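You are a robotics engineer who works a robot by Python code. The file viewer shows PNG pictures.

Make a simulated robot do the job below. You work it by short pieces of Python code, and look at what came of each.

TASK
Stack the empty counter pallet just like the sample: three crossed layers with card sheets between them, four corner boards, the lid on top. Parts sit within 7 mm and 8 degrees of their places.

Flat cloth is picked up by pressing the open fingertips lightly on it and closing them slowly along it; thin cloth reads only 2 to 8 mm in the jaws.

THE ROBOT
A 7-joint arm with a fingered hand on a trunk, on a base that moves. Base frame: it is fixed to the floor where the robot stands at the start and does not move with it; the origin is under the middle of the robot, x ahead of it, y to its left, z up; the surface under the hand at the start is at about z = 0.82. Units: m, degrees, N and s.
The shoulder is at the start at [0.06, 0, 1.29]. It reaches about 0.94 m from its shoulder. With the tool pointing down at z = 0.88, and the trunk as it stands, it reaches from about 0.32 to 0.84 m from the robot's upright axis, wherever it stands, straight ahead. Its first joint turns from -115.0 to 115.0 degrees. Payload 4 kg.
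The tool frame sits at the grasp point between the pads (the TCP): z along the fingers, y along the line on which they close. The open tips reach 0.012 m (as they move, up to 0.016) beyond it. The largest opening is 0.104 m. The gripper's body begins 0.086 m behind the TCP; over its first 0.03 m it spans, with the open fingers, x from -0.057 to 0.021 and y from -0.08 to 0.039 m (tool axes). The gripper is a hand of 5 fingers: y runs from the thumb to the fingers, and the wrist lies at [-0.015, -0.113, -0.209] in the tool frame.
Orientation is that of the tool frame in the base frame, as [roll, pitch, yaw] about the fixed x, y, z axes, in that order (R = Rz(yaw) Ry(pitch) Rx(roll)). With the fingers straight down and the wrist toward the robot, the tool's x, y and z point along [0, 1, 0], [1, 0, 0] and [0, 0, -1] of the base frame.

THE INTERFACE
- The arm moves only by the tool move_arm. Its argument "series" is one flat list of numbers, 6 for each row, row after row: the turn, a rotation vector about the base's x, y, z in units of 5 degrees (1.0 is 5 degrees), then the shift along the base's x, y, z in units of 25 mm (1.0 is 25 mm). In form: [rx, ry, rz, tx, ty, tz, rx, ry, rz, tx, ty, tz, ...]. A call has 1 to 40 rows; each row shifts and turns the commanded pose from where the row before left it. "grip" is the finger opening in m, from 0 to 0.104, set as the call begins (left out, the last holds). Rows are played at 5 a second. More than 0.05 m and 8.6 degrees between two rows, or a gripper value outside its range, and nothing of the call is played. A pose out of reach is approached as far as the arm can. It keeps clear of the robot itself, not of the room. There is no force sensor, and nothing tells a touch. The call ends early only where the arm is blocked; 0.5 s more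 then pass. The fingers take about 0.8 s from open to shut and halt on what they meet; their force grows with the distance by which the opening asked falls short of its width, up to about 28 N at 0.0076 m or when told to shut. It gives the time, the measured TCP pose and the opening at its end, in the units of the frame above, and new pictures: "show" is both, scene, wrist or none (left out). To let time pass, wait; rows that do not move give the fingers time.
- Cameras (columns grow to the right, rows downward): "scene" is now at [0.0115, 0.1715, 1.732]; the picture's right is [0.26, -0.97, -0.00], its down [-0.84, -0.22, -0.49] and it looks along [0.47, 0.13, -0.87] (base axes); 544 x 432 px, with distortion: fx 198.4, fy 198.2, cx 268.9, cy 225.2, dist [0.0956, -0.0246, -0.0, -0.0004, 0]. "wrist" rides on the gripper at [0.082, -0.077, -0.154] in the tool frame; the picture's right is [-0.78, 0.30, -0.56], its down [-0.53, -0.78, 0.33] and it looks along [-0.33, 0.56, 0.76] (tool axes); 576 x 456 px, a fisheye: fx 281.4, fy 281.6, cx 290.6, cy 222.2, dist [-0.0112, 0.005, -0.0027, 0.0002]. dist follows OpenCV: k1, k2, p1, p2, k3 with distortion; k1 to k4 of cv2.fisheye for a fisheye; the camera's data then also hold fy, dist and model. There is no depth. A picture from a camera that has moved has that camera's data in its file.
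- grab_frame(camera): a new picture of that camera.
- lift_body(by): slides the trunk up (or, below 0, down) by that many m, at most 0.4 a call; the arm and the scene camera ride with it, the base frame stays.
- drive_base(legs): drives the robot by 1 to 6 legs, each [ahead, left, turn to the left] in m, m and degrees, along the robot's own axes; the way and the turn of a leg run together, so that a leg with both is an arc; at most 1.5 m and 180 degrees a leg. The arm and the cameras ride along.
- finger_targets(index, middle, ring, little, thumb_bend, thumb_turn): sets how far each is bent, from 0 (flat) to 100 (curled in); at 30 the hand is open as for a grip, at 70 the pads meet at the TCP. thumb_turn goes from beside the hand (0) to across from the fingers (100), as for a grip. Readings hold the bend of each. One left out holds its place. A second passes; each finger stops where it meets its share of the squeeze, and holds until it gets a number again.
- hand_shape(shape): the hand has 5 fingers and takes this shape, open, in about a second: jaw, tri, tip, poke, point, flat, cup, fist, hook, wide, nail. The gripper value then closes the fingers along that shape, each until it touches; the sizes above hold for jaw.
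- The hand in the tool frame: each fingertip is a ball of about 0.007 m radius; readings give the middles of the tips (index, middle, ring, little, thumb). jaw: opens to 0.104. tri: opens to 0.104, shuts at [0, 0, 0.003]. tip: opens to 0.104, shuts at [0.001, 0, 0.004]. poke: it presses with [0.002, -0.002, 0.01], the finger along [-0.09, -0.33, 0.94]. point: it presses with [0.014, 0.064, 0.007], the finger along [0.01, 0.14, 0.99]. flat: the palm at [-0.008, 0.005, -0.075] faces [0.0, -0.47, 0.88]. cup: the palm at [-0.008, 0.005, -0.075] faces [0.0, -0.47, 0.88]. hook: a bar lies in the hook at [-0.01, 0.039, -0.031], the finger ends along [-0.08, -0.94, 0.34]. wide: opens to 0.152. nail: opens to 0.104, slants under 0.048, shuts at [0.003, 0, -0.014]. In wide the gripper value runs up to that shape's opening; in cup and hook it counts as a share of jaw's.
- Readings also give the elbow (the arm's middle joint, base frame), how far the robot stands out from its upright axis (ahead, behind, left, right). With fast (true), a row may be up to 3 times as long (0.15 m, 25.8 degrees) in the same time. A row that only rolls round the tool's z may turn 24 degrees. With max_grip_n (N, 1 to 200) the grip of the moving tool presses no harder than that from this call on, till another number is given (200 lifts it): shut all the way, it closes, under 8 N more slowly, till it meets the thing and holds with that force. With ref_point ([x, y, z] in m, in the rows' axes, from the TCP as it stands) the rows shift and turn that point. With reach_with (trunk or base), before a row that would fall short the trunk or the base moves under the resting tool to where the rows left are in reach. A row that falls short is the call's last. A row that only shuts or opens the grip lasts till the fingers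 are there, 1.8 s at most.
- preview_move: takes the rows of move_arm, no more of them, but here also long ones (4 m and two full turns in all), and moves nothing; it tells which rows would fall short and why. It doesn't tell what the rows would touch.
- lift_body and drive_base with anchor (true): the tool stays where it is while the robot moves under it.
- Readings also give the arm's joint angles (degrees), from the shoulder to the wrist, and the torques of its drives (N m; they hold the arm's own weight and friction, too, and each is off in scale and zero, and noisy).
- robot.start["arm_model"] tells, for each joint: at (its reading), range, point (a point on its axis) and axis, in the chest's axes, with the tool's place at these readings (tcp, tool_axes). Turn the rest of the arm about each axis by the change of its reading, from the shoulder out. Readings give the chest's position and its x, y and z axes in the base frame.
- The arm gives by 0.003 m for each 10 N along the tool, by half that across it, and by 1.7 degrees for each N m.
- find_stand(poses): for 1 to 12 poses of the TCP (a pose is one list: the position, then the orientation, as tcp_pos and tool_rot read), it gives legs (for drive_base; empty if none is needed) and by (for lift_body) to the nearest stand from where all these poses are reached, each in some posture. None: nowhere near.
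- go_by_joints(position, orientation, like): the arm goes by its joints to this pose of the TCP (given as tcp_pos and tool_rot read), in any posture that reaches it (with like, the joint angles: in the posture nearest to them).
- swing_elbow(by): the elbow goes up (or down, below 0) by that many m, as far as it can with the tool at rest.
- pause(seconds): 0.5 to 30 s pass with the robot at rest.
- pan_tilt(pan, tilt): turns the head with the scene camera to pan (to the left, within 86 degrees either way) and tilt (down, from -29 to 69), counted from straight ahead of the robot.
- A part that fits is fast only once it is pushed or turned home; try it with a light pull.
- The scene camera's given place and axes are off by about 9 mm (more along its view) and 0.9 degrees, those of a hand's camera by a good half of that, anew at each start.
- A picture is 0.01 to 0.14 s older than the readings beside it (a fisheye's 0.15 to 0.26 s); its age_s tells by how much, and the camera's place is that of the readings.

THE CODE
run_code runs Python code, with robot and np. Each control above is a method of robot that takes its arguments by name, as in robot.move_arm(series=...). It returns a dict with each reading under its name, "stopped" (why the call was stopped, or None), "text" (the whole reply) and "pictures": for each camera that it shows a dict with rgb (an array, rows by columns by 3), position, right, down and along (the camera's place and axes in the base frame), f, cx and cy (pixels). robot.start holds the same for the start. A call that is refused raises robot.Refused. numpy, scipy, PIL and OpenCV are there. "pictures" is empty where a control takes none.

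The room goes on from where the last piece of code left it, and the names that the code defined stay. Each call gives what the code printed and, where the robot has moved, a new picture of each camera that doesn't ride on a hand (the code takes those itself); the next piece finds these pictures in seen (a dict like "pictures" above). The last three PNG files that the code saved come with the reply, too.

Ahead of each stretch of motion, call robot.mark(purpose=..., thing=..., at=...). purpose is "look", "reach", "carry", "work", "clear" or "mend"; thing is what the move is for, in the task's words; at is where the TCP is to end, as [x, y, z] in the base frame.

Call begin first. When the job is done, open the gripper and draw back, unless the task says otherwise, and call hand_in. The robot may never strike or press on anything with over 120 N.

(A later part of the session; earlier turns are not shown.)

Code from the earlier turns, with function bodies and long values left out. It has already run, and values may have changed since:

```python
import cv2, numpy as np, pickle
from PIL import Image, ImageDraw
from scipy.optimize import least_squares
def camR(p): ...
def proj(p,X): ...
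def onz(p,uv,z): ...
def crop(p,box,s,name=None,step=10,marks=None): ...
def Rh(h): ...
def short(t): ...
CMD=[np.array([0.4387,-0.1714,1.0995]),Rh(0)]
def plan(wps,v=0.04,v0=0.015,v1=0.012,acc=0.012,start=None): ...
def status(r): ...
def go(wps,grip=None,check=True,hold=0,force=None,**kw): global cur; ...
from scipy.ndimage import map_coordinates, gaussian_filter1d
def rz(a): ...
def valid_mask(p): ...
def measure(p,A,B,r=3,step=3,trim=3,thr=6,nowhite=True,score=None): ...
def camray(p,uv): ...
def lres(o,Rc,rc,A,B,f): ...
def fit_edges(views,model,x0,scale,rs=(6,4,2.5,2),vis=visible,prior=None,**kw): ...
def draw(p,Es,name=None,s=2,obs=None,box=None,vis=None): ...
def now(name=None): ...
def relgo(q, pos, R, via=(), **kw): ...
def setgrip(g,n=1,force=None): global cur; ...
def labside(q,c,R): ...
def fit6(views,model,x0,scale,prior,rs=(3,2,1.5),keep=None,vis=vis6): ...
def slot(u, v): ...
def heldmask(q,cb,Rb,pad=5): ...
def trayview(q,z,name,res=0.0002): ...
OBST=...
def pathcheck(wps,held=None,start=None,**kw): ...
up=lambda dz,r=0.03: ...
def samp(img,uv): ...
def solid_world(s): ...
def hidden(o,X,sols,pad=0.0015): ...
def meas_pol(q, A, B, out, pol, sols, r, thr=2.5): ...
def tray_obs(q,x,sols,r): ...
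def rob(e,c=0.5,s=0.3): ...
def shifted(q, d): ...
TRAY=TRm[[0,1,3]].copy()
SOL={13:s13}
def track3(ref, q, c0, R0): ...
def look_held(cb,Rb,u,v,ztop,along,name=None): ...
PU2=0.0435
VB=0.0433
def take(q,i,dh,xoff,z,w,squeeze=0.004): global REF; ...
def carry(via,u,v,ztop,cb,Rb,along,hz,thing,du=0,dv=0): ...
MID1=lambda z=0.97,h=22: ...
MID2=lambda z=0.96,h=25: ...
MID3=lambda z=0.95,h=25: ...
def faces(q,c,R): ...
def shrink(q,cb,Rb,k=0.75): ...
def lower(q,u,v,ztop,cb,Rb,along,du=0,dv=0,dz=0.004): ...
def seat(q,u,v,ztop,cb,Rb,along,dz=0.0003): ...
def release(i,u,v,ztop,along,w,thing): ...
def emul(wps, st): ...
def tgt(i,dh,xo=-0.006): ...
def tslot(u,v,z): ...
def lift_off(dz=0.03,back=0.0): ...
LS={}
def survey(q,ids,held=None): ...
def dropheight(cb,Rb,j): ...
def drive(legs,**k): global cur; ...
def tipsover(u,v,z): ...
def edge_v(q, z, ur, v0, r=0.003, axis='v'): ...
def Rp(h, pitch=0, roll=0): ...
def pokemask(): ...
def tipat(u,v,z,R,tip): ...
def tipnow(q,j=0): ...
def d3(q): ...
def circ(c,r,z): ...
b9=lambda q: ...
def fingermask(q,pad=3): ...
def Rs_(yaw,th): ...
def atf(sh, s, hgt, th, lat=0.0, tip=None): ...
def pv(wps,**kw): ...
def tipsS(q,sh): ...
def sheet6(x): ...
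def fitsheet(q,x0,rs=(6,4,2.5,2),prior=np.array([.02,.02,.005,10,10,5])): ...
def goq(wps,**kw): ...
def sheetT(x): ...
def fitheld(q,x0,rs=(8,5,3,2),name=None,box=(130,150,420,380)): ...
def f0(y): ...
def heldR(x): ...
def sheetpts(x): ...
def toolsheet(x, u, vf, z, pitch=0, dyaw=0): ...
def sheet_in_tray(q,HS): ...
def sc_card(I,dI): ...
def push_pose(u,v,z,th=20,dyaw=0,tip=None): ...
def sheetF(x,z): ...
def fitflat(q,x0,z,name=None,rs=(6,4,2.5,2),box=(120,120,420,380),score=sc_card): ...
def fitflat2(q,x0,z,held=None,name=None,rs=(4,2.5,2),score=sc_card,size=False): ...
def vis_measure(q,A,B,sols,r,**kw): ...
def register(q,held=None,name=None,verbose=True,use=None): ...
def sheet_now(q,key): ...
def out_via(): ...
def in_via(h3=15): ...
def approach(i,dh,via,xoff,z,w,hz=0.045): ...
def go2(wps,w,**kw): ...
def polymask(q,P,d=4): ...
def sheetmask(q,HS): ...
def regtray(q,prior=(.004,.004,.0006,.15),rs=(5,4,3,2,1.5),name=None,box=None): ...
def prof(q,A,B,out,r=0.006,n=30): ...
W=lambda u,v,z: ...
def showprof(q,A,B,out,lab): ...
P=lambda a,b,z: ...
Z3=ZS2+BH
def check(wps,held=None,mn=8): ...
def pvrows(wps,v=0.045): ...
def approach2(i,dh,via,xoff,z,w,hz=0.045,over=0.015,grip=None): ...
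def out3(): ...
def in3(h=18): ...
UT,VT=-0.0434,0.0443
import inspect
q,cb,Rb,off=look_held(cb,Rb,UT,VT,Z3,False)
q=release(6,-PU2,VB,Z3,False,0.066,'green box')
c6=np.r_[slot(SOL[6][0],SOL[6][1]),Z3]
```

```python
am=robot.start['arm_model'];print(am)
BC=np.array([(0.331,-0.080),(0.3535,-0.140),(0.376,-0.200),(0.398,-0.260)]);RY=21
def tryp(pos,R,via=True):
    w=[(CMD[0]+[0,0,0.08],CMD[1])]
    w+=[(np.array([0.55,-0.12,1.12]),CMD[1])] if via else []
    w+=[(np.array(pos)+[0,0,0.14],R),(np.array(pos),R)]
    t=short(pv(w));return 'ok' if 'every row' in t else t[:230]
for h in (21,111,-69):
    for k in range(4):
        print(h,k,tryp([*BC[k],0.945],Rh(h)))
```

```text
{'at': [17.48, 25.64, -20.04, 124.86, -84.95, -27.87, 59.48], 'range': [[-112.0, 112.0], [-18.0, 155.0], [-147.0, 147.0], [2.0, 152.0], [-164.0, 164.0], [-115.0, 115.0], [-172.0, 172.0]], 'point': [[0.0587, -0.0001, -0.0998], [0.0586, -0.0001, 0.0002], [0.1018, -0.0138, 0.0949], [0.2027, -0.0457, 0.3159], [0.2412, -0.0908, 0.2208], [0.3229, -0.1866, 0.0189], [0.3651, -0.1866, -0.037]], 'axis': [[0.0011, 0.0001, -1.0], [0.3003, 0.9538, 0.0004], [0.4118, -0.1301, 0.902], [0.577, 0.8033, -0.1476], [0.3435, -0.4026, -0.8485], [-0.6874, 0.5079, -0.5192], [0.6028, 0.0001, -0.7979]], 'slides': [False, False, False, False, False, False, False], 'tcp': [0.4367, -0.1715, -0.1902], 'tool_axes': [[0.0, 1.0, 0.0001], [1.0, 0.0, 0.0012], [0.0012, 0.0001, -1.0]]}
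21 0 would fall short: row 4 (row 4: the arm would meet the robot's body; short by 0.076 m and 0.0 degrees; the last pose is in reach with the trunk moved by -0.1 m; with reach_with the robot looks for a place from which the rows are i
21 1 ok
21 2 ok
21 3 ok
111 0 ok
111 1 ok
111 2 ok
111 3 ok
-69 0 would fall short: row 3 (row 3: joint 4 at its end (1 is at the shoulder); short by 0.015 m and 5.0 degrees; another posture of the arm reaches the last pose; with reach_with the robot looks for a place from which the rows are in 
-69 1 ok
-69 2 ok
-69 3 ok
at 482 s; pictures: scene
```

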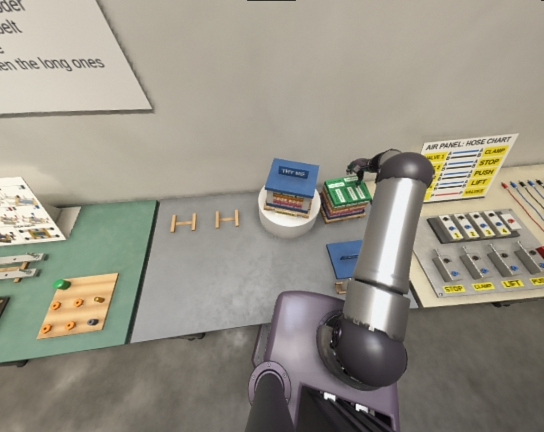

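```python
TY=TRAY[2]
CORN={'FL':(1,-1,TY-90),'FR':(-1,-1,TY),'BR':(-1,1,TY+90),'BL':(1,1,TY-180)}
GR={'Fo':(np.array([0.017,0.0015,-0.005]),90),'Li':(np.array([0.0015,0.017,-0.005]),180),'Lo':(np.array([0.0015,0.017,-0.005]),0),'Fi':(np.array([0.017,0.0015,-0.005]),-90)}
def gpose(c,psi,g,roll=0,pitch=0):
    return np.array(c)+rz(psi)@GR[g][0],Rp(psi+GR[g][1],pitch,roll)
def seq(k,g,cn,roll,dpsi):
    p0,R0=gpose([*BC[k],0.948],RY-90,g,roll);su,sv,_=CORN[cn];psi=RY-90+dpsi
    p1,R1=gpose(W(su*0.091,sv*0.0763,0.99),psi,g,roll)
    w=[(CMD[0]+[0,0,0.08],CMD[1]),(np.array([0.55,-0.12,1.1]),CMD[1]),(p0+[0,0,0.06],R0),(p0,R0),(p0+[0,0,0.09],R0)]
    for t in (0.33,0.66,1): w.append((np.r_[(p0+(p1-p0)*t)[:2],1.12],rz(dpsi*t)@R0))
    w+=[(p1,R1)];return w
for cn,g,dpsi in [('FL','Fo',5.3),('FL','Li',5.3),('FR','Lo',95.3),('FR','Fo',95.3),('BL','Li',-84.7),('BL','Fo',-84.7),('BR','Li',-174.7),('BR','Lo',185.3)]:
    for roll in (-20,0,20):
        o=[]
        for k in range(4):
            t=short(pv(seq(k,g,cn,roll,dpsi)));o.append('ok' if 'every row' in t else t[18:62])
        w=seq(2,g,cn,roll,dpsi);print(cn,g,roll,o,pathcheck(w[-1:],start=w[-2]))
```

```text
FL Fo -20 ['row 3, 4, 5, 6 (row 3: the arm would meet th', "row 4 (row 4: the arm would meet the robot's", 'ok', 'ok'] {'boards': 246, 'sign': 168, 'sample': 15, 'ssign': 89, 'pedestal': 47, 'wall': 162}
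FL Fo 0 ['ok', 'ok', 'ok', 'ok'] {'boards': 246, 'sign': 171, 'sample': 59, 'ssign': 125, 'pedestal': 48, 'wall': 162}
FL Fo 20 ['ok', 'ok', 'ok', 'ok'] {'boards': 247, 'sign': 167, 'sample': 67, 'ssign': 124, 'pedestal': 53, 'wall': 160}
FL Li -20 ['ok', 'ok', 'ok', 'ok'] {'boards': 233, 'sign': 217, 'sample': 10, 'ssign': 60, 'pedestal': 25, 'wall': 164}
FL Li 0 ['ok', 'ok', 'ok', 'ok'] {'boards': 293, 'sign': 227, 'sample': 9, 'ssign': 60, 'pedestal': 31, 'wall': 152}
FL Li 20 ['row 8, 9 (row 8: joint 6 at its end (1 is at', 'row 8, 9 (row 8: joint 6 at its end (1 is at', 'row 8, 9 (row 8: joint 5, 6 at its end (1 is', 'row 8, 9 (row 8: joint 5, 6 at its end (1 is'] {'boards': 299, 'sign': 230, 'sample': -6, 'ssign': 60, 'pedestal': 13, 'wall': 82}
FR Lo -20 ['ok', 'ok', 'ok', 'ok'] {'boards': 259, 'sign': 181, 'sample': 140, 'ssign': 190, 'pedestal': 176, 'wall': 151}
FR Lo 0 ['ok', 'ok', 'ok', 'ok'] {'boards': 260, 'sign': 184, 'sample': 186, 'ssign': 229, 'pedestal': 186, 'wall': 151}
FR Lo 20 ['row 3, 4, 5, 6 (row 3: joint 4 at its end (1', 'row 3, 4, 5 (row 3: the arm would meet the r', 'ok', 'ok'] {'boards': 261, 'sign': 188, 'sample': 204, 'ssign': 272, 'pedestal': 186, 'wall': 148}
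FR Fo -20 ['row 3, 4, 5, 9 (row 3: the arm would meet th', 'row 4, 9 (row 4: the arm would meet the robo', 'row 9 (row 9: joint 4 at its end (1 is at th', 'row 9 (row 9: joint 4 at its end (1 is at th'] {'boards': 250, 'sign': 232, 'sample': 172, 'ssign': 239, 'pedestal': 157, 'wall': 150}
FR Fo 0 ['row 8, 9 (row 8: the arm is stretched; short', 'row 8, 9 (row 8: the arm is stretched; short', 'row 8, 9 (row 8: the arm is stretched; short', 'row 8, 9 (row 8: the arm is stretched; short'] {'boards': 309, 'sign': 231, 'sample': 172, 'ssign': 239, 'pedestal': 152, 'wall': 139}
FR Fo 20 ['row 8, 9 (row 8: joint 6 at its end (1 is at', 'row 8, 9 (row 8: joint 6 at its end (1 is at', 'row 8, 9 (row 8: joint 6 at its end (1 is at', 'row 8, 9 (row 8: joint 6 at its end (1 is at'] {'boards': 315, 'sign': 233, 'sample': 164, 'ssign': 239, 'pedestal': 149, 'wall': 68}
BL Li -20 ['ok', 'ok', 'ok', 'ok'] {'boards': 375, 'sign': 303, 'sample': -29, 'ssign': -10, 'pedestal': 46, 'wall': 13}
BL Li 0 ['ok', 'ok', 'ok', 'ok'] {'boards': 385, 'sign': 305, 'sample': 11, 'ssign': 38, 'pedestal': 48, 'wall': 13}
BL Li 20 ['ok', 'ok', 'ok', 'ok'] {'boards': 380, 'sign': 305, 'sample': 58, 'ssign': 96, 'pedestal': 52, 'wall': 10}
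BL Fo -20 ['row 3, 4, 5, 6, 9 (row 3: the arm would meet', 'row 4, 9 (row 4: the arm would meet the robo', 'row 9 (row 9: joint 4 at its end (1 is at th', 'row 9 (row 9: joint 4 at its end (1 is at th'] {'boards': 387, 'sign': 310, 'sample': -6, 'ssign': 67, 'pedestal': 25, 'wall': -46}
BL Fo 0 ['ok', 'ok', 'ok', 'row 8, 9 (row 8: joint 7 at its end (1 is at'] {'boards': 383, 'sign': 303, 'sample': -16, 'ssign': 23, 'pedestal': 31, 'wall': 1}
BL Fo 20 ['ok', 'ok', 'ok', 'ok'] {'boards': 371, 'sign': 302, 'sample': -20, 'ssign': -9, 'pedestal': 13, 'wall': 59}
BR Li -20 ['row 8, 9 (row 8: joint 4 at its end (1 is at', 'row 8, 9 (row 8: joint 4 at its end (1 is at', 'row 8, 9 (row 8: joint 7 at its end (1 is at', 'row 8, 9 (row 8: joint 7 at its end (1 is at'] {'boards': 403, 'sign': 317, 'sample': 114, 'ssign': 189, 'pedestal': 160, 'wall': -60}
BR Li 0 ['row 8, 9 (row 8: joint 7 at its end (1 is at', 'row 8, 9 (row 8: joint 7 at its end (1 is at', 'row 8, 9 (row 8: joint 7 at its end (1 is at', 'row 8, 9 (row 8: joint 7 at its end (1 is at'] {'boards': 400, 'sign': 310, 'sample': 105, 'ssign': 162, 'pedestal': 157, 'wall': -12}
BR Li 20 ['row 8, 9 (row 8: joint 7 at its end (1 is at', 'row 8, 9 (row 8: joint 7 at its end (1 is at', 'row 8, 9 (row 8: joint 7 at its end (1 is at', 'row 8, 9 (row 8: joint 7 at its end (1 is at'] {'boards': 387, 'sign': 309, 'sample': 113, 'ssign': 153, 'pedestal': 154, 'wall': 45}
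BR Lo -20 ['row 8, 9 (row 8: the arm is stretched; short', 'row 8, 9 (row 8: joint 4 at its end (1 is at', 'row 8, 9 (row 8: joint 4 at its end (1 is at', 'row 8, 9 (row 8: joint 4 at its end (1 is at'] {'boards': 349, 'sign': 320, 'sample': 163, 'ssign': 239, 'pedestal': 151, 'wall': 32}
BR Lo 0 ['row 8, 9 (row 8: joint 4 at its end (1 is at', 'row 8, 9 (row 8: the arm is stretched; short', 'row 8, 9 (row 8: joint 4 at its end (1 is at', 'row 8, 9 (row 8: the arm is stretched; short'] {'boards': 408, 'sign': 341, 'sample': 163, 'ssign': 243, 'pedestal': 152, 'wall': 20}
BR Lo 20 ['row 3, 4, 5, 6, 8, 9 (row 3: joint 4 at its ', 'row 3, 4, 5, 8, 9 (row 3: the arm would meet', 'row 8, 9 (row 8: joint 4 at its end (1 is at', 'row 8, 9 (row 8: joint 4 at its end (1 is at'] {'boards': 432, 'sign': 342, 'sample': 163, 'ssign': 243, 'pedestal': 154, 'wall': -50}
at 482 s; pictures: scene
```

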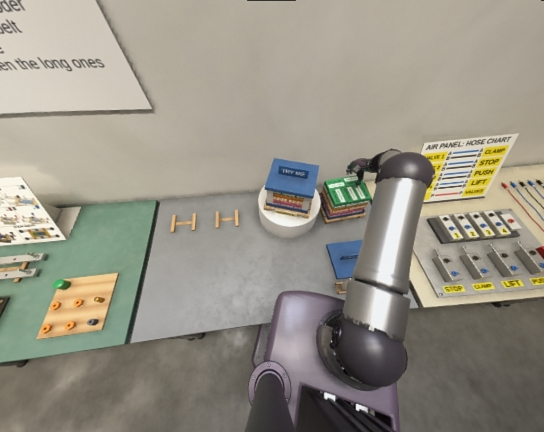

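```python
for g,dpsi in [('Li',-174.7),('Fi',185.3),('Fi',-174.7),('Lo',185.3)]:
  for roll in ((15,30,45) if g=='Li' else (-30,-15,0,15) if g=='Fi' else (-45,-30)):
    for st in [(0,0,0,0),(0,0,0,-0.12),(0.06,-0.15,0,0),(0.06,-0.15,0,-0.12)]:
        o=[]
        for k in (0,3):
            w=seq(k,g,'BR',roll,dpsi)
            if g=='Fi' and dpsi<0: # approach turning left
                w.insert(2,(w[2][0],Rh(115)))
            elif g=='Fi': w.insert(2,(w[2][0],Rh(-65)))
            o.append(emul(w,st)[:45])
        if 'ok' in o: print(g,dpsi,roll,st,o)
```

```text
Li -174.7 30 (0.06, -0.15, 0, 0) ['ok', 'ok']
Li -174.7 45 (0, 0, 0, 0) ['ok', 'ok']
Li -174.7 45 (0.06, -0.15, 0, 0) ['ok', 'ok']
Li -174.7 45 (0.06, -0.15, 0, -0.12) ['ok', 'ok']
Fi 185.3 -30 (0, 0, 0, 0) ['ok', 'ok']
Fi 185.3 -30 (0, 0, 0, -0.12) ['row 4, 5, 6, 7, 8 (row 4: the arm would meet ', 'ok']
Fi 185.3 -30 (0.06, -0.15, 0, 0) ['row 3, 4 (row 3: the arm would meet the robot', 'ok']
Fi 185.3 -15 (0, 0, 0, 0) ['ok', 'ok']
Fi 185.3 -15 (0, 0, 0, -0.12) ['row 4, 5, 6, 7, 8 (row 4: joint 7 at its end ', 'ok']
Fi 185.3 -15 (0.06, -0.15, 0, 0) ['row 3, 4 (row 3: the arm would meet the robot', 'ok']
Fi 185.3 0 (0, 0, 0, 0) ['ok', 'ok']
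Fi 185.3 0 (0, 0, 0, -0.12) ['row 4, 5, 6, 7, 8 (row 4: joint 4, 7 at its e', 'ok']
Fi 185.3 0 (0.06, -0.15, 0, 0) ['row 3, 4 (row 3: the arm would meet the robot', 'ok']
Fi 185.3 15 (0.06, -0.15, 0, 0) ['row 3, 4, 5, 6, 9, 10 (row 3: the arm would m', 'ok']
Fi -174.7 -30 (0, 0, 0, 0) ['ok', 'ok']
Fi -174.7 -30 (0, 0, 0, -0.12) ['ok', 'row 7 (row 7: joint 5, 6 at its end (1 is at ']
Fi -174.7 -30 (0.06, -0.15, 0, 0) ['ok', 'ok']
Fi -174.7 -30 (0.06, -0.15, 0, -0.12) ['row 4, 5, 6 (row 4: the arm would meet the ro', 'ok']
Fi -174.7 -15 (0, 0, 0, 0) ['ok', 'ok']
Fi -174.7 -15 (0, 0, 0, -0.12) ['ok', 'ok']
Fi -174.7 -15 (0.06, -0.15, 0, 0) ['ok', 'ok']
Fi -174.7 -15 (0.06, -0.15, 0, -0.12) ['row 4, 5, 6 (row 4: the arm would meet the ro', 'ok']
Fi -174.7 0 (0, 0, 0, 0) ['ok', 'ok']
Fi -174.7 0 (0, 0, 0, -0.12) ['ok', 'row 7, 8 (row 7: joint 5, 6 at its end (1 is ']
Fi -174.7 0 (0.06, -0.15, 0, 0) ['ok', 'ok']
Fi -174.7 0 (0.06, -0.15, 0, -0.12) ['row 4, 5, 6 (row 4: the arm would meet the ro', 'ok']
Fi -174.7 15 (0.06, -0.15, 0, 0) ['ok', 'ok']
Fi -174.7 15 (0.06, -0.15, 0, -0.12) ['row 4, 5, 6 (row 4: the arm would meet the ro', 'ok']
Lo 185.3 -45 (0.06, -0.15, 0, 0) ['ok', 'ok']
Lo 185.3 -30 (0.06, -0.15, 0, 0) ['ok', 'ok']
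at 482 s; pictures: scene
```

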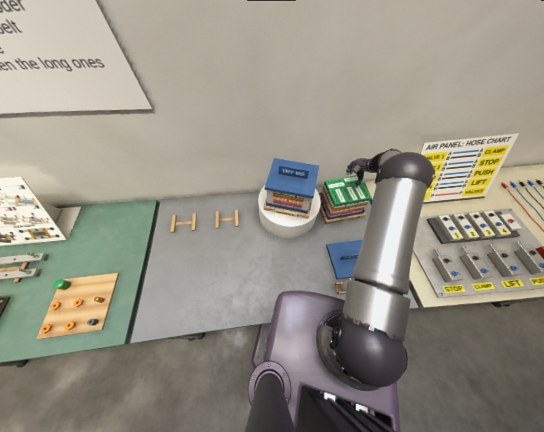

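```python
w=[up(0.065,0.04),(np.array([0.44,-0.255,1.04]),Rh(21))]
check(w)
robot.mark(purpose='reach',thing='corner board',at=[0.404,-0.276,0.945])
go(w)
cur=robot.hand_shape(shape='tip');print(cur['bend'],cur['fingertips'],cur['gripper_width'])
cur=robot.pause(seconds=0.5)
qa=now();draw(qa,[],'a.png',2);print(qa['tips'])
```

```text
path {'boards': 83, 'sign': 147, 'sample': 96, 'ssign': 144, 'pedestal': 147, 'wall': 33}
t 485.5 tcp [ 0.4393 -0.2572  1.0396] err mm [-0.7 -2.2 -0.4] rot err [ 0.05 -0.41  0.  ] w 0.0685 stopped None
[32.0, 90.0, 93.0, 92.0, 34.0, 98.0] [[0.0008, 0.0578, 0.0019], [-0.0087, -0.0033, -0.0441], [-0.0243, -0.0075, -0.052], [-0.0366, -0.0091, -0.0561], [0.0, -0.0586, 0.0016]] 0.0912
[[ 0.0008  0.0578  0.0019]
 [-0.0092 -0.0028 -0.0469]
 [-0.0255 -0.007  -0.055 ]
 [-0.0363 -0.0085 -0.0612]
 [ 0.     -0.0586  0.0016]]
at 487 s; pictures: scene, a.png
```

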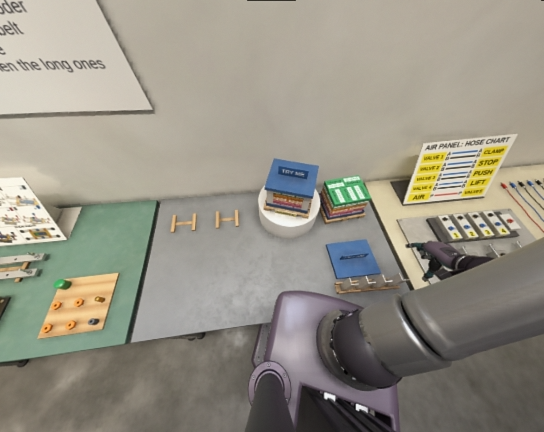

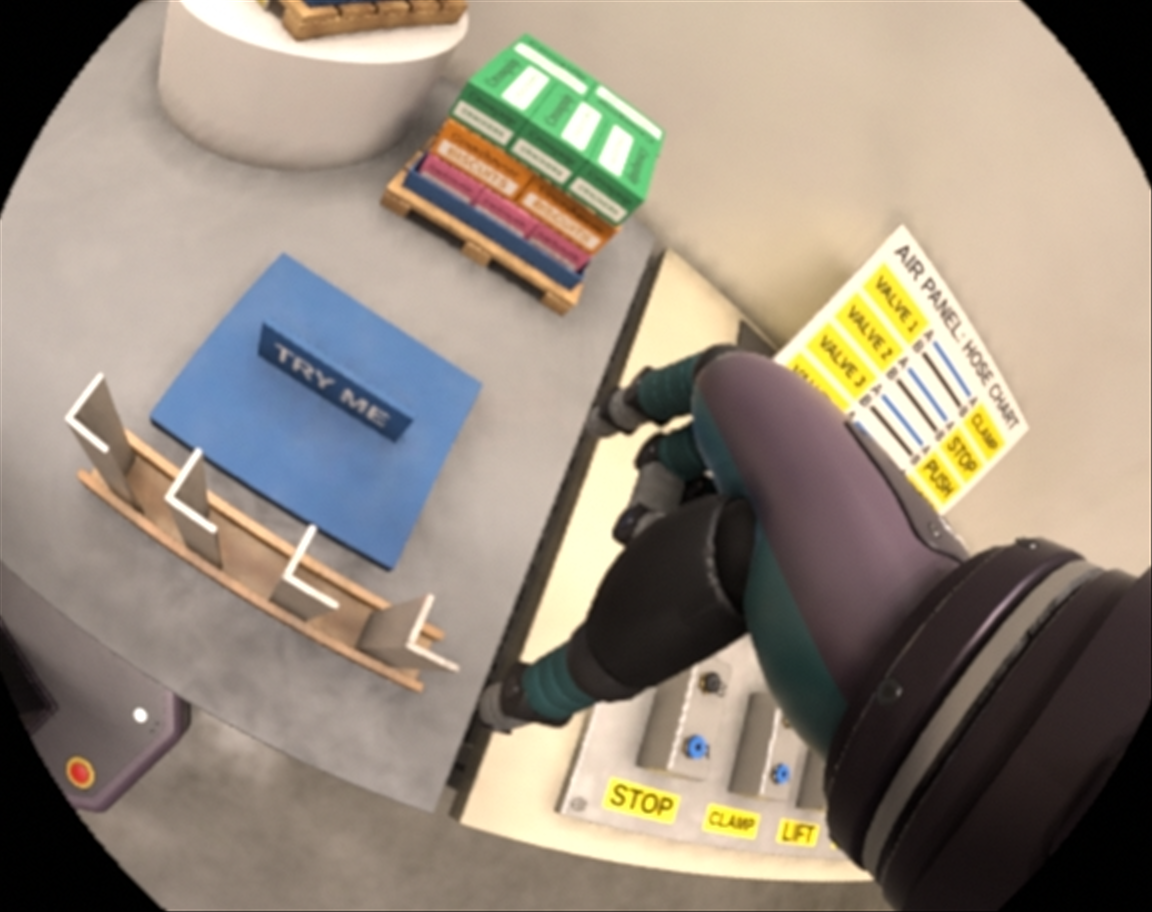

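```python
Image.fromarray(crop(qa,(20,170,250,360),6)).save('a.png')
for uv in [(68,418),(168,495),(286,575),(410,645)]:
    print(np.round(onz(qa,np.array(uv)/2,0.948),4))
```

```text
[ 0.3307 -0.0827  0.948 ]
[ 0.3537 -0.1413  0.948 ]
[ 0.376  -0.2012  0.948 ]
[ 0.3984 -0.2613  0.948 ]
at 487 s; pictures: a.png
```

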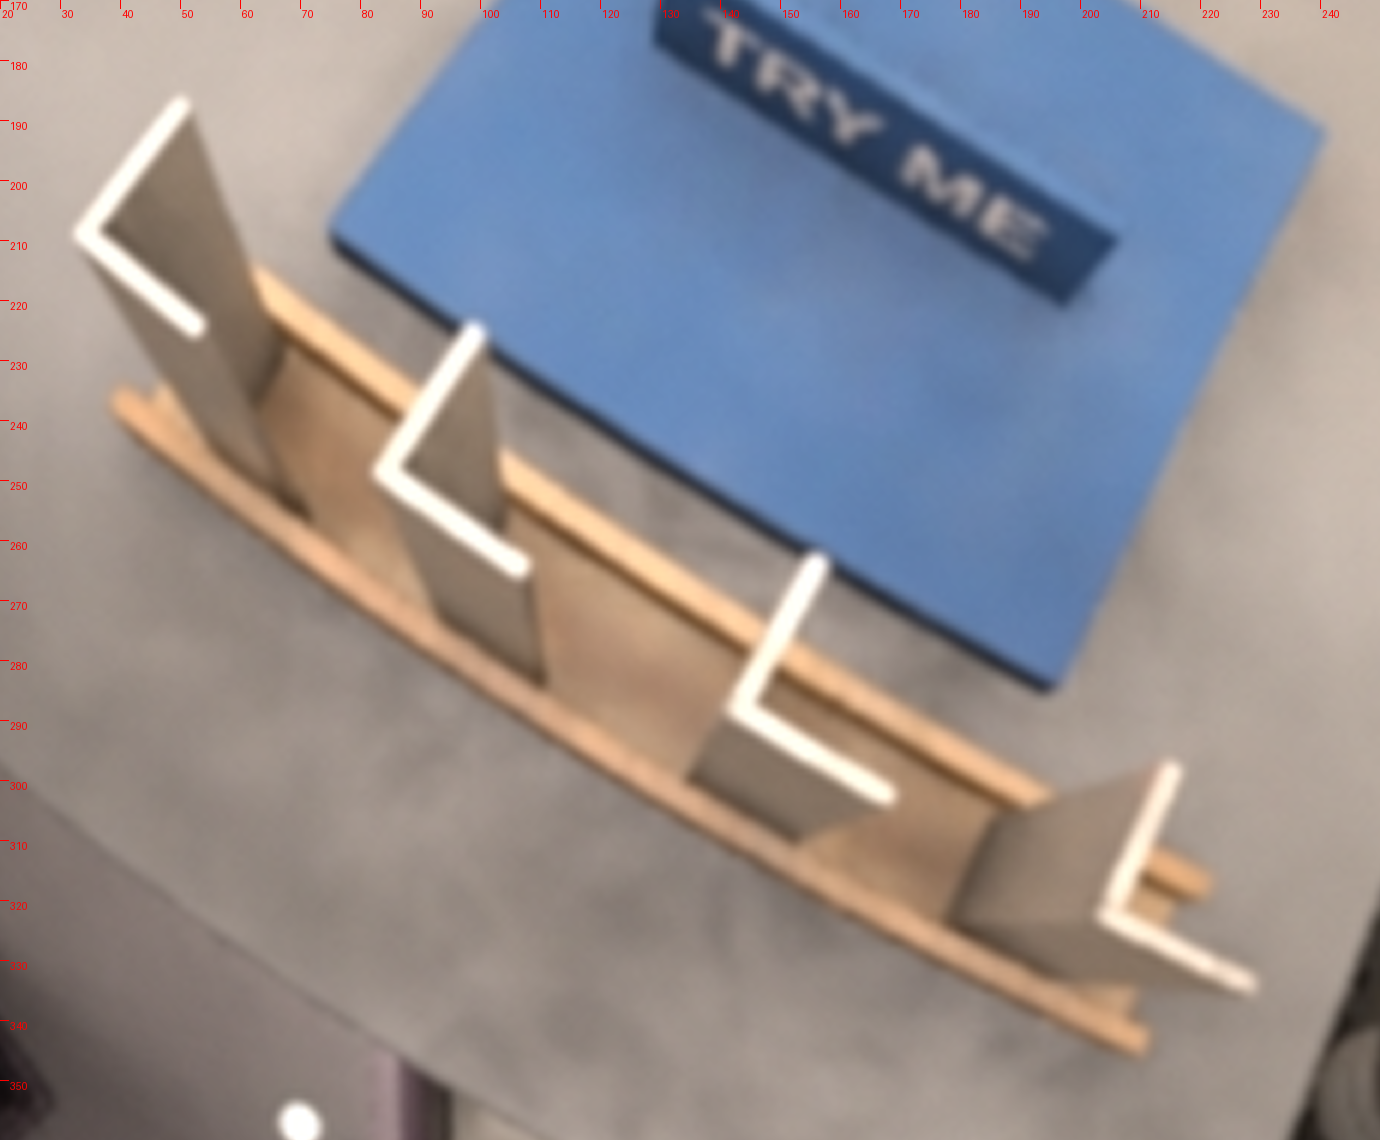

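```python
BC=np.array([(0.3307,-0.0827),(0.3537,-0.1413),(0.376,-0.2012),(0.3984,-0.2613)])
p0,R0=gpose([*BC[3],0.948],RY-90,'Fo')
go([(p0+[0,0,0.028]-[-0.001,-0.002,0],R0)],grip=0.024,hold=2)
qb=now();print(qb['tips'],cur['bend']);draw(qb,[],'a.png',2)
def Lpts(f,t): return np.array([(0,0),(f,0),(f,t),(t,t),(t,f),(0,f)])
def Ltop(c,R,f,t):
    P=np.c_[Lpts(f,t),np.zeros(6)]@R.T+c
    return [(P[i],P[(i+1)%6]) for i in range(6)]
def m_all(x): return sum([Ltop(np.array([x[4+3*k],x[5+3*k],x[0]]),rz(x[6+3*k]),x[1],x[2]) for k in range(4)],[])
x0=np.r_[0.948,0.028,0.003,0,np.c_[BC,[RY-90]*4].ravel()]
draw(qb,m_all(x0),'b.png',4,None,(30,130,360,360));
```

```text
t 491.0 tcp [ 0.4054 -0.2783  0.9702] err mm [-1.5 -3.7 -0.8] rot err [ 0.14 -0.37 -0.  ] w 0.0211 stopped None
[[ 0.0013  0.0174  0.0035]
 [-0.0087 -0.004  -0.047 ]
 [-0.0255 -0.007  -0.055 ]
 [-0.0359 -0.0078 -0.0617]
 [-0.0002 -0.0187  0.0024]] [62.0, 93.0, 95.0, 96.0, 62.0, 100.0]
at 491 s; pictures: scene, a.png, b.png
```

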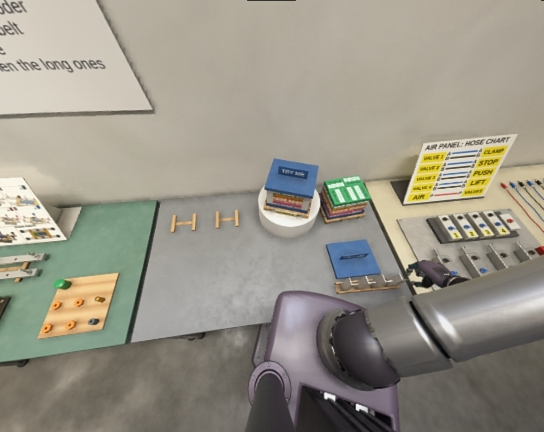

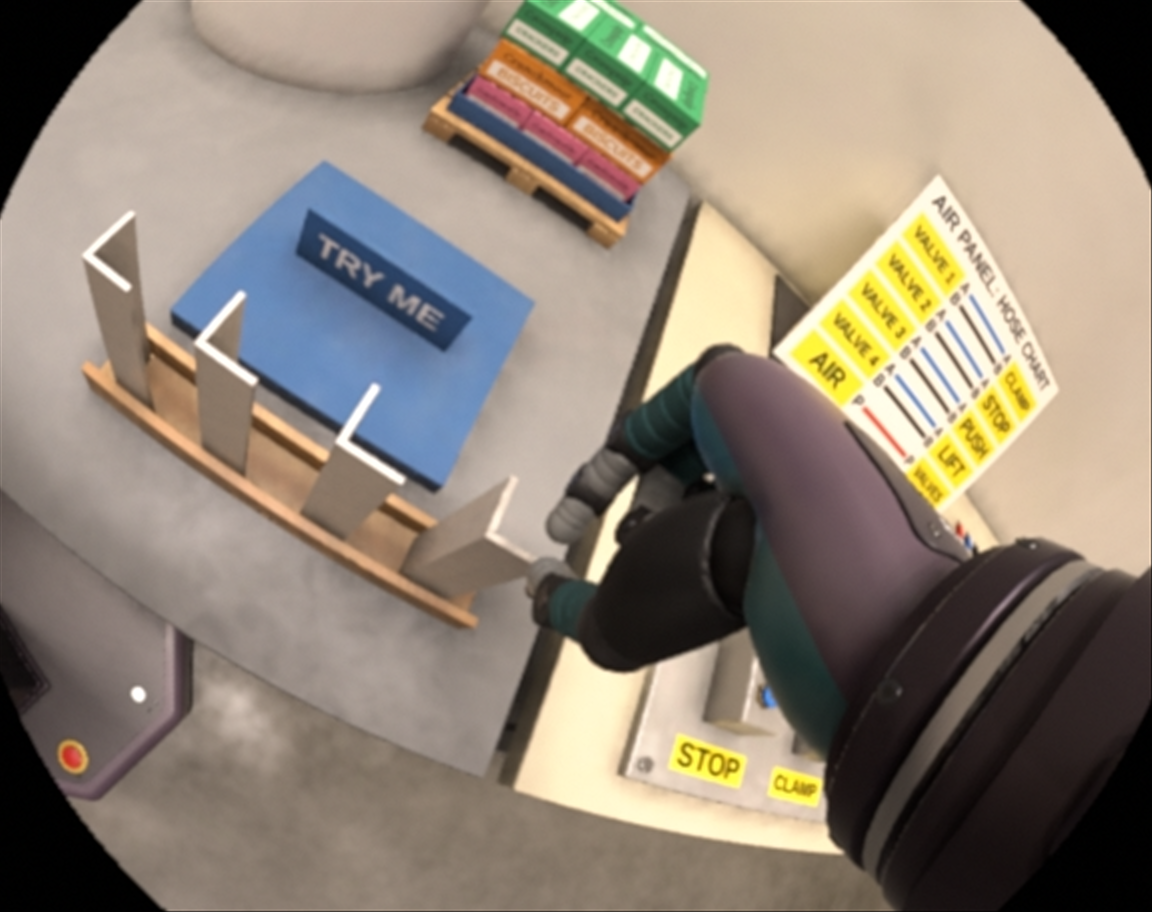

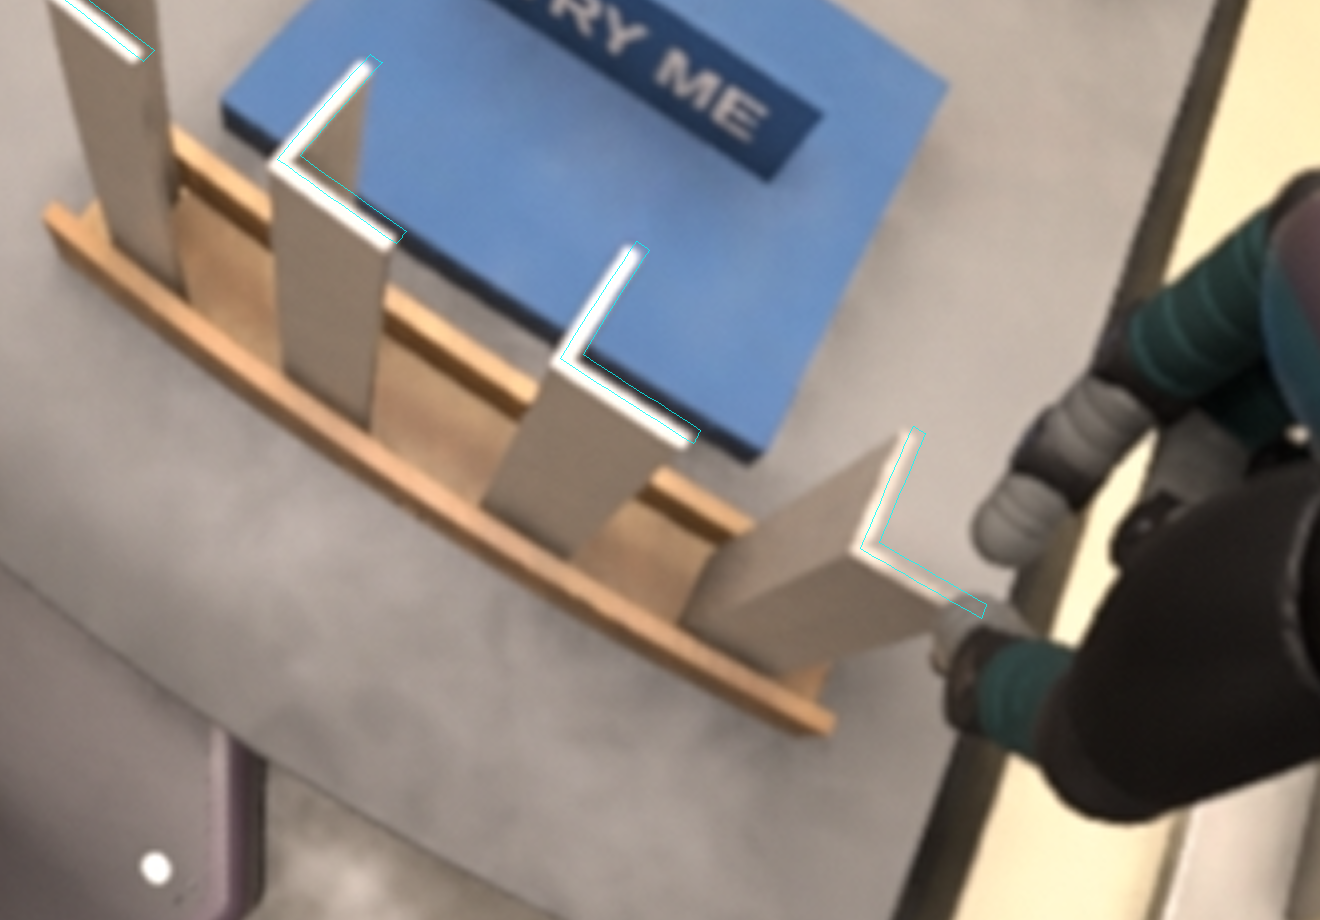

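```python
def ridge(p,A,B,r=3,n=10,t0=0.2,t1=0.85):
    t=np.linspace(t0,t1,n);X=A+(B-A)*t[:,None];uv=proj(p,X);tg=proj(p,X+(B-A)*1e-3)-uv;tg/=np.linalg.norm(tg,axis=1,keepdims=True);nr=np.c_[-tg[:,1],tg[:,0]]
    s=np.arange(-r-3,r+3.01,0.25);G=(uv[:,None,:]+s[None,:,None]*nr[:,None,:]).astype(np.float32)
    I=cv2.remap(p['rgb'].astype(np.float32),G[...,0],G[...,1],cv2.INTER_CUBIC)[...,2];out=[];m=valid_mask(p)
    for i in range(n):
        if not m[int(round(uv[i,1]))%456,int(round(uv[i,0]))%576]: continue
        j=12+np.argmax(gaussian_filter1d(I[i],2)[12:-12]);pk=I[i,j];lo1=I[i,max(0,j-14):j].min();lo2=I[i,j:j+15].min()
        if pk-max(lo1,lo2)<25: continue
        def cross(d,lo):
            th=(pk+lo)/2;k=j
            while 0<k<len(s)-1 and I[i,k+d]>th: k+=d
            if not 0<k<len(s)-1: return s[k]
            return s[k]+d*0.25*(I[i,k]-th)/(I[i,k]-I[i,k+d]+1e-6)
        a,b=cross(-1,lo1),cross(1,lo2);out.append(np.r_[uv[i]+nr[i]*(a+b)/2,b-a])
    return np.array(out).reshape(-1,3)
def mids(c,R,f=0.028,t=0.003): return [(c+R@[0,t/2,0],c+R@[f,t/2,0]),(c+R@[t/2,0,0],c+R@[t/2,f,0])]
def fit_rack(views,x0,ks=range(4),prior=None):
    x=x0.copy();mod=lambda x:[e for k in range(4) for e in mids(np.r_[x[1+3*k:3+3*k],x[0]],rz(x[3+3*k]))]
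    for r in (3,2):
        E=mod(x);obs=[]
        for p in views:
            for k,e in enumerate(E):
                if k//2 not in ks: continue
                o=ridge(p,*e,r=r)
                if len(o)>2: obs.append((p,k,camray(p,o[:,:2]),o[:,:2],np.median(o[:,2])))
        def f(y):
            E=mod(y);return np.concatenate([lres(p['position'],camR(p),rc,*E[k],p['f']) for p,k,rc,uv,w_ in obs]+[(y-x0)/(prior if prior is not None else np.r_[0.02,[0.02,0.02,10]*4])])
        x=least_squares(f,x,x_scale=np.r_[.001,[.001,.001,1]*4],loss='cauchy',f_scale=0.5).x
    E=mod(x);print([(k,len(uv),round(w_,1),round(float(np.median(lres(p['position'],camR(p),rc,*E[k],p['f']))),2)) for p,k,rc,uv,w_ in obs])
    return x,obs
qb['open']=False;qb.pop('mask',None);valid_mask(qb);qb['mask']=fingermask(qb)
XR,obs=fit_rack([qa,qb],np.r_[0.948,np.c_[BC,[RY-90]*4].ravel()]);print(np.round(XR,4))
def Lall(c,R,f,t,H):
    T=Ltop(c,R,f,t);B=Ltop(c-R[:,2]*H,R,f,t);return T+B+[(a[0],b[0]) for a,b in zip(T,B)]
E=sum([Lall(np.r_[XR[1+3*k:3+3*k],XR[0]],rz(XR[3+3*k]),0.028,0.003,0.122) for k in range(4)],[])
draw(qb,E,'a.png',5,obs,(30,90,300,330));draw(qa,E,'b.png',6,obs,(20,170,250,360));
```

```text
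[(0, 10, np.float64(3.9), 0.02), (1, 10, np.float64(3.5), -0.03), (2, 10, np.float64(4.0), -0.01), (3, 10, np.float64(3.8), -0.0), (4, 10, np.float64(3.9), -0.0), (5, 10, np.float64(4.0), 0.0), (6, 10, np.float64(3.4), 0.01), (7, 10, np.float64(3.7), -0.01), (0, 10, np.float64(4.3), -0.02), (1, 10, np.float64(3.5), 0.03), (2, 10, np.float64(4.5), -0.0), (3, 10, np.float64(4.2), -0.0), (4, 10, np.float64(4.6), -0.0), (5, 10, np.float64(4.7), -0.0)]
[  0.948    0.3288  -0.0817 -69.2814   0.3513  -0.1412 -69.1175   0.3738  -0.2007 -69.1378   0.3963  -0.2602 -69.2036]
at 491 s; pictures: a.png, b.png
```

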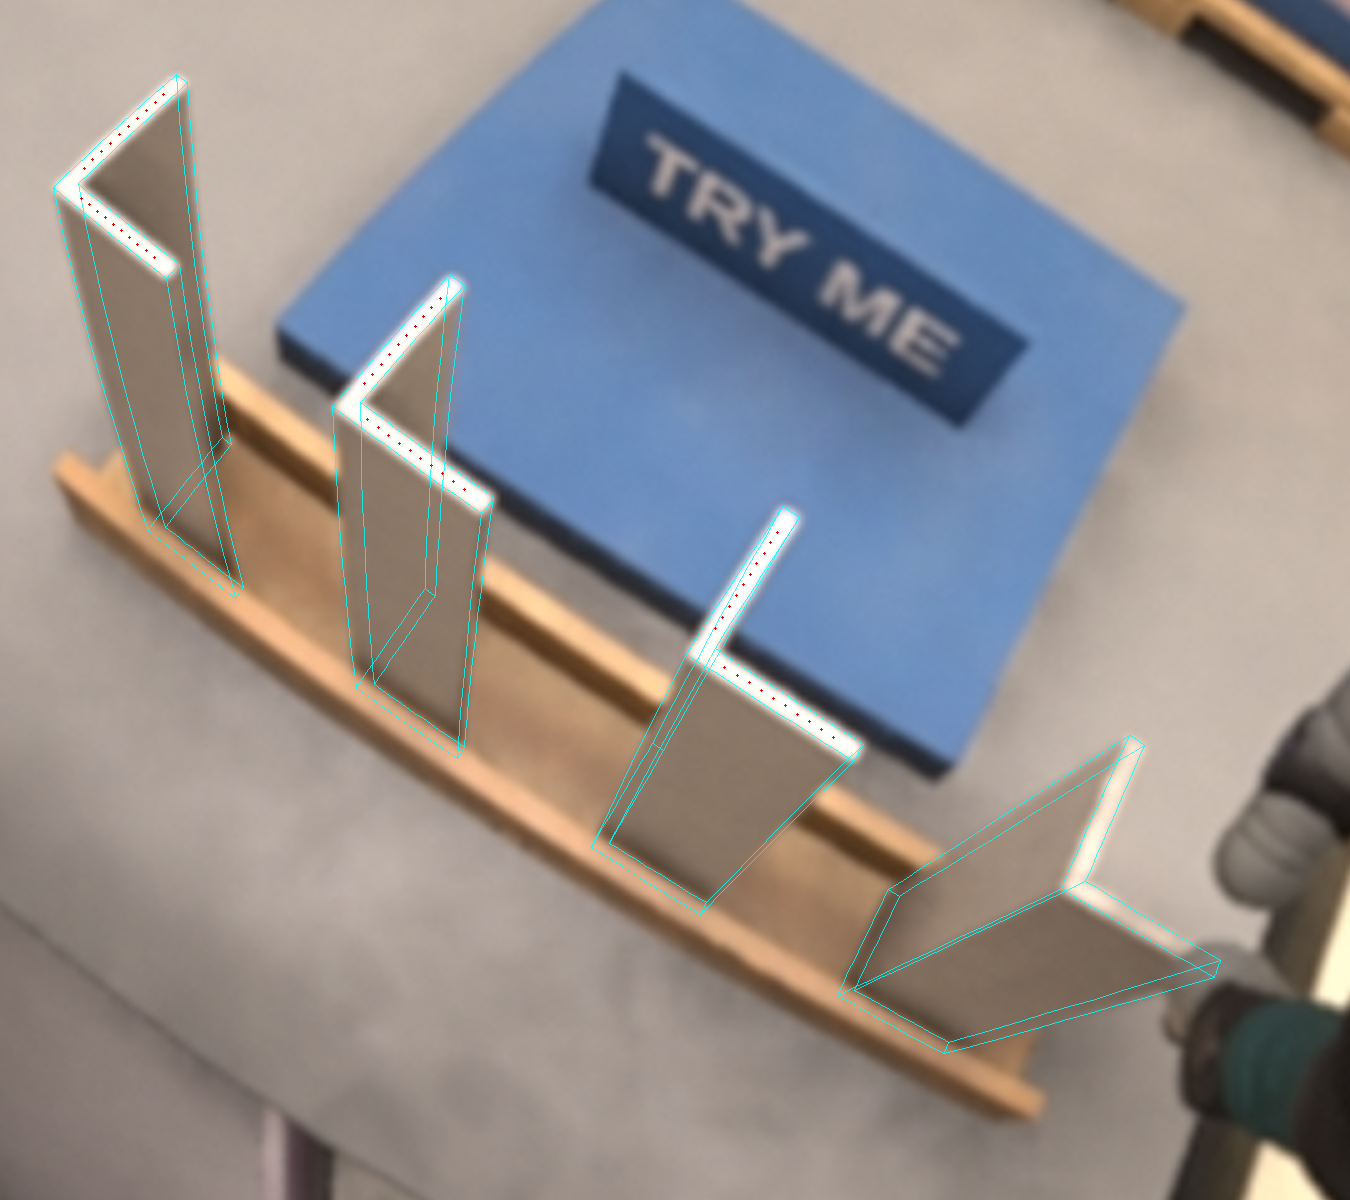

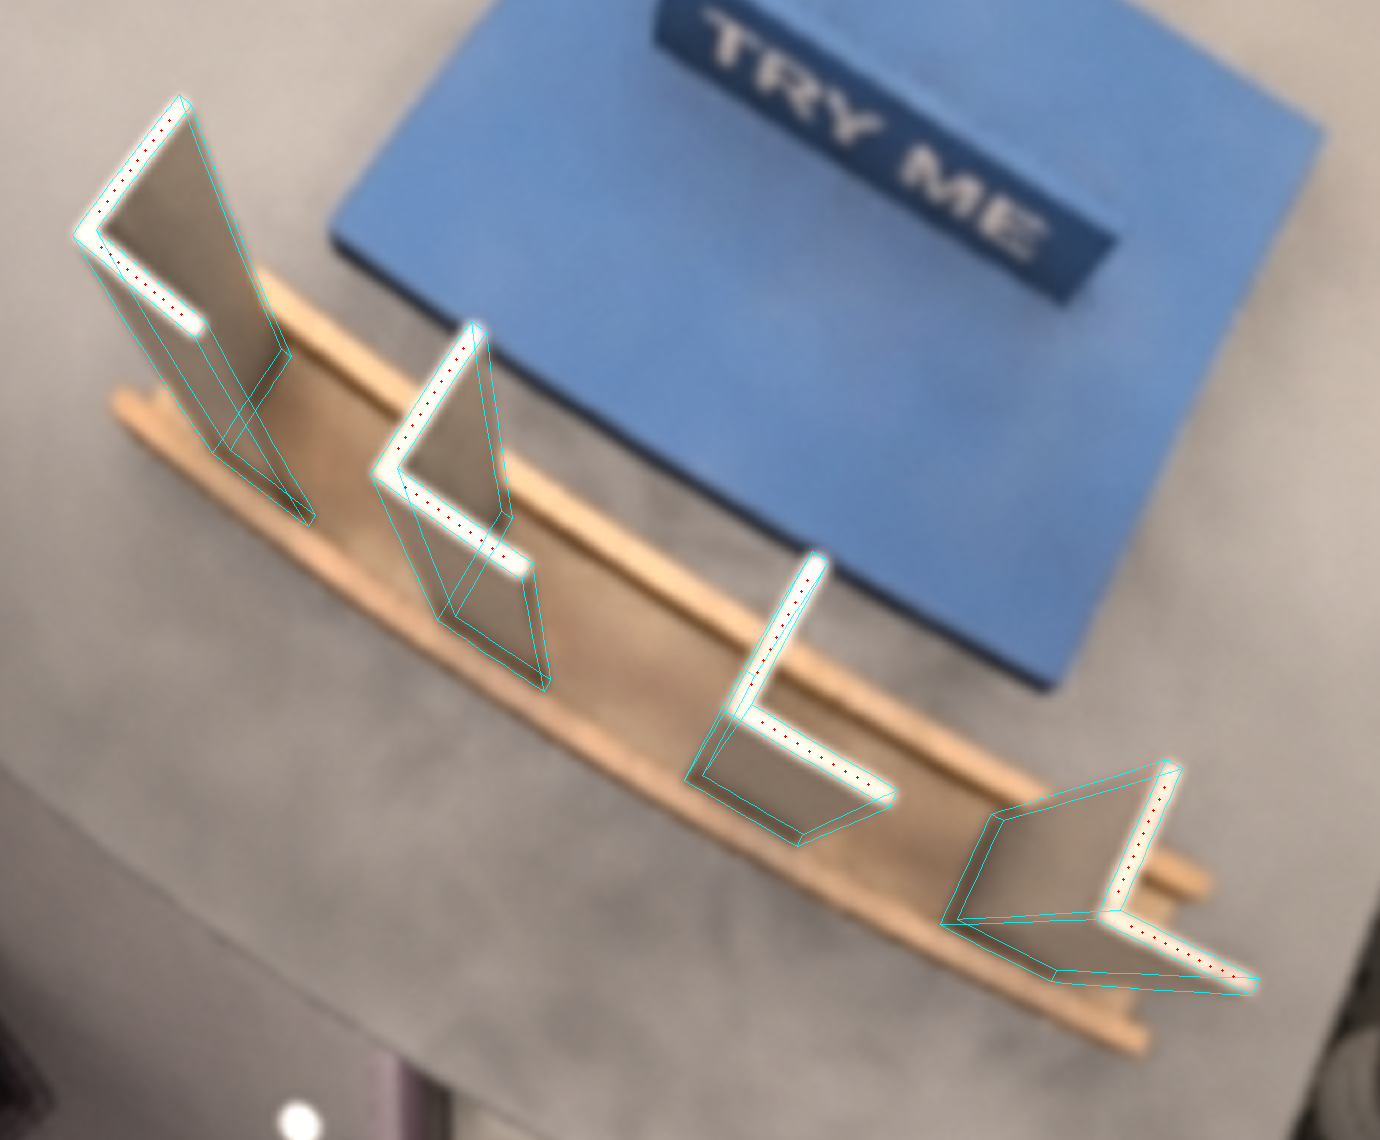

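```python
BF,BT,BHt=0.028,0.003,0.1225
def rackpose(k): return np.r_[XR[1+3*k:3+3*k],XR[0]],XR[3+3*k]
PC=np.array([0.0005,-0.0005,0.003])  # middle between the closed tips, tool frame
def pinchpose(c,psi,g,s=0.015,d=0.0045,roll=0,pitch=0):
    loc=np.array([s,BT/2,-d]) if g[0]=='F' else np.array([BT/2,s,-d])
    R=Rp(psi+GR[g][1],pitch,roll);return c+rz(psi)@loc-R@PC,R
def tipsin(q,c,psi): return np.round(((q['tt']+q['tips'][[0,4]]@q['tR'].T)-c)@rz(psi)*1000,1)
c,psi=rackpose(3);pos,R=pinchpose(c,psi,'Fo',d=0.005)
relgo(qb,pos,R,v=0.012,v0=0.008,v1=0.004,hold=2)
q=now();q['open']=False;q.pop('mask');valid_mask(q);print(tipsin(q,c,psi))
x,obs=fit_rack([q],XR,ks=(1,2),prior=np.r_[1e-5,[0.02,0.02,10]*4]);print(np.round((x-XR)[4:10]*[1e3,1e3,1,1e3,1e3,1],2))
draw(q,Lall(c,rz(psi),BF,BT,BHt),'a.png',7,None,(190,200,360,340));
```

```text
t 492.2 tcp [ 0.4051 -0.275   0.9466] err mm [ 0.  -5.1 -0.7] rot err [ 0.1  -0.66  0.08] w 0.0231 stopped None
[[ 15.6  21.6  -5.5]
 [ 17.  -17.1  -5.4]]
[(2, 10, np.float64(4.6), 0.0), (3, 10, np.float64(4.2), 0.01), (4, 10, np.float64(4.4), 0.01), (5, 10, np.float64(4.8), 0.04)]
[ 0.71 -0.24  0.21  0.65 -0.01 -0.24]
at 492 s; pictures: scene, a.png
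```

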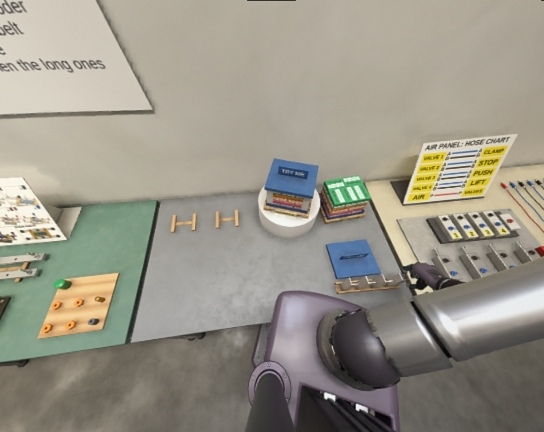

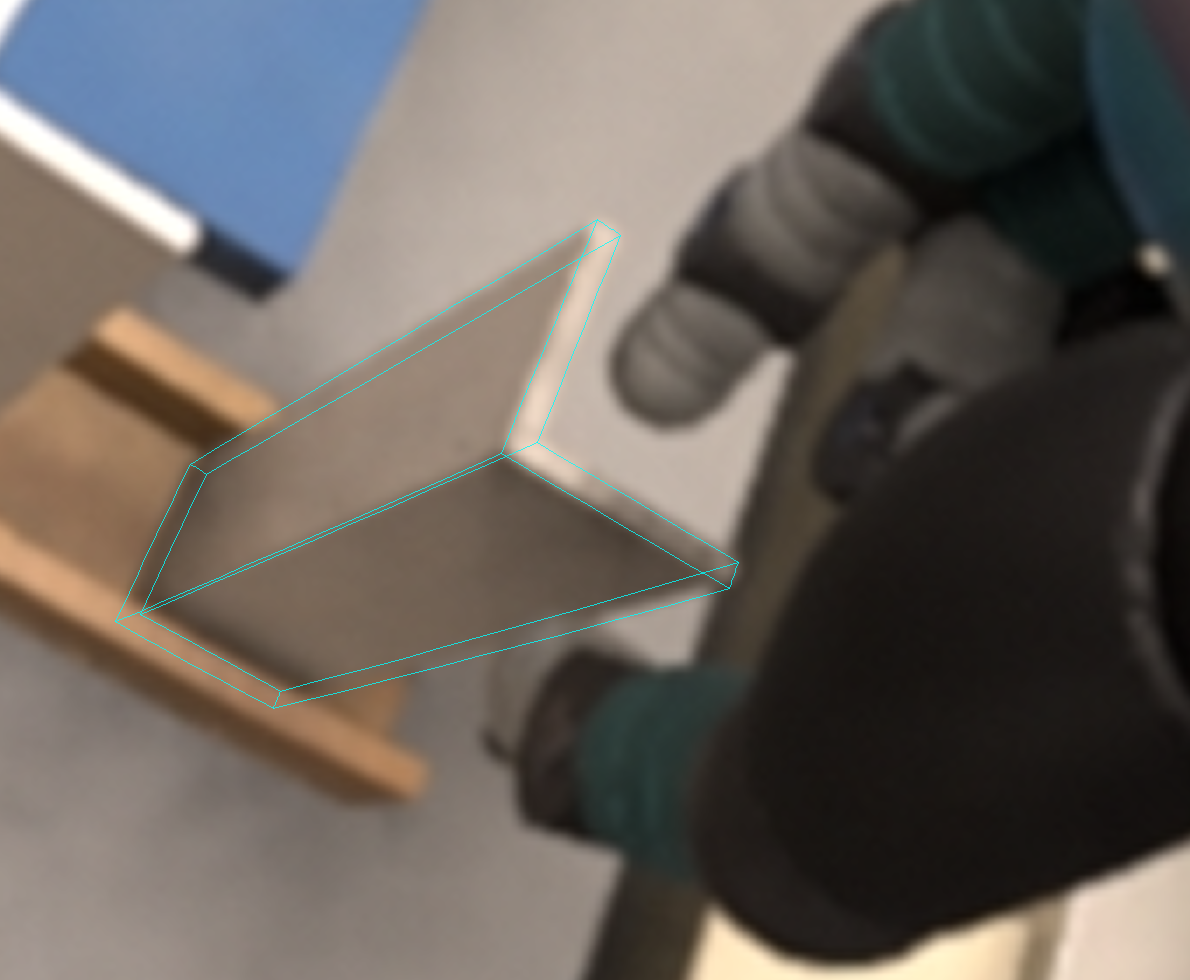

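```python
setgrip(0.0,n=1,force=6)
def noww():
    q=now();q['open']=False;q.pop('mask',None);valid_mask(q);return q
cur=robot.move_arm(series=[0.]*12);print(cur['gripper_width'],cur['fingertips'])
q=noww();print(tipsin(q,c,psi));qg=q
draw(q,Lall(c,rz(psi),BF,BT,BHt),'a.png',7,None,(190,200,360,340));
```

```text
t 494.1 tcp [ 0.4051 -0.2749  0.9473] err mm [ 0. -5.  0.] rot err [ 0.1  -0.66  0.18] w 0.0 stopped None
[69.0, 97.0, 98.0, 100.0, 70.0, 100.0] [[0.0024, 0.0023, 0.004], [-0.0089, -0.0026, -0.0528], [-0.0249, -0.0073, -0.0607], [-0.0365, -0.0076, -0.0668], [-0.0001, -0.0091, 0.0043]]
0.0 [[0.0015, 0.0043, 0.0039], [-0.0099, -0.002, -0.0589], [-0.0252, -0.0052, -0.0652], [-0.0367, -0.0062, -0.0696], [0.0003, -0.009, 0.0035]]
[[15.1  7.2 -5.5]
 [16.4 -6.1 -5.2]]
at 495 s; pictures: scene, a.png
```

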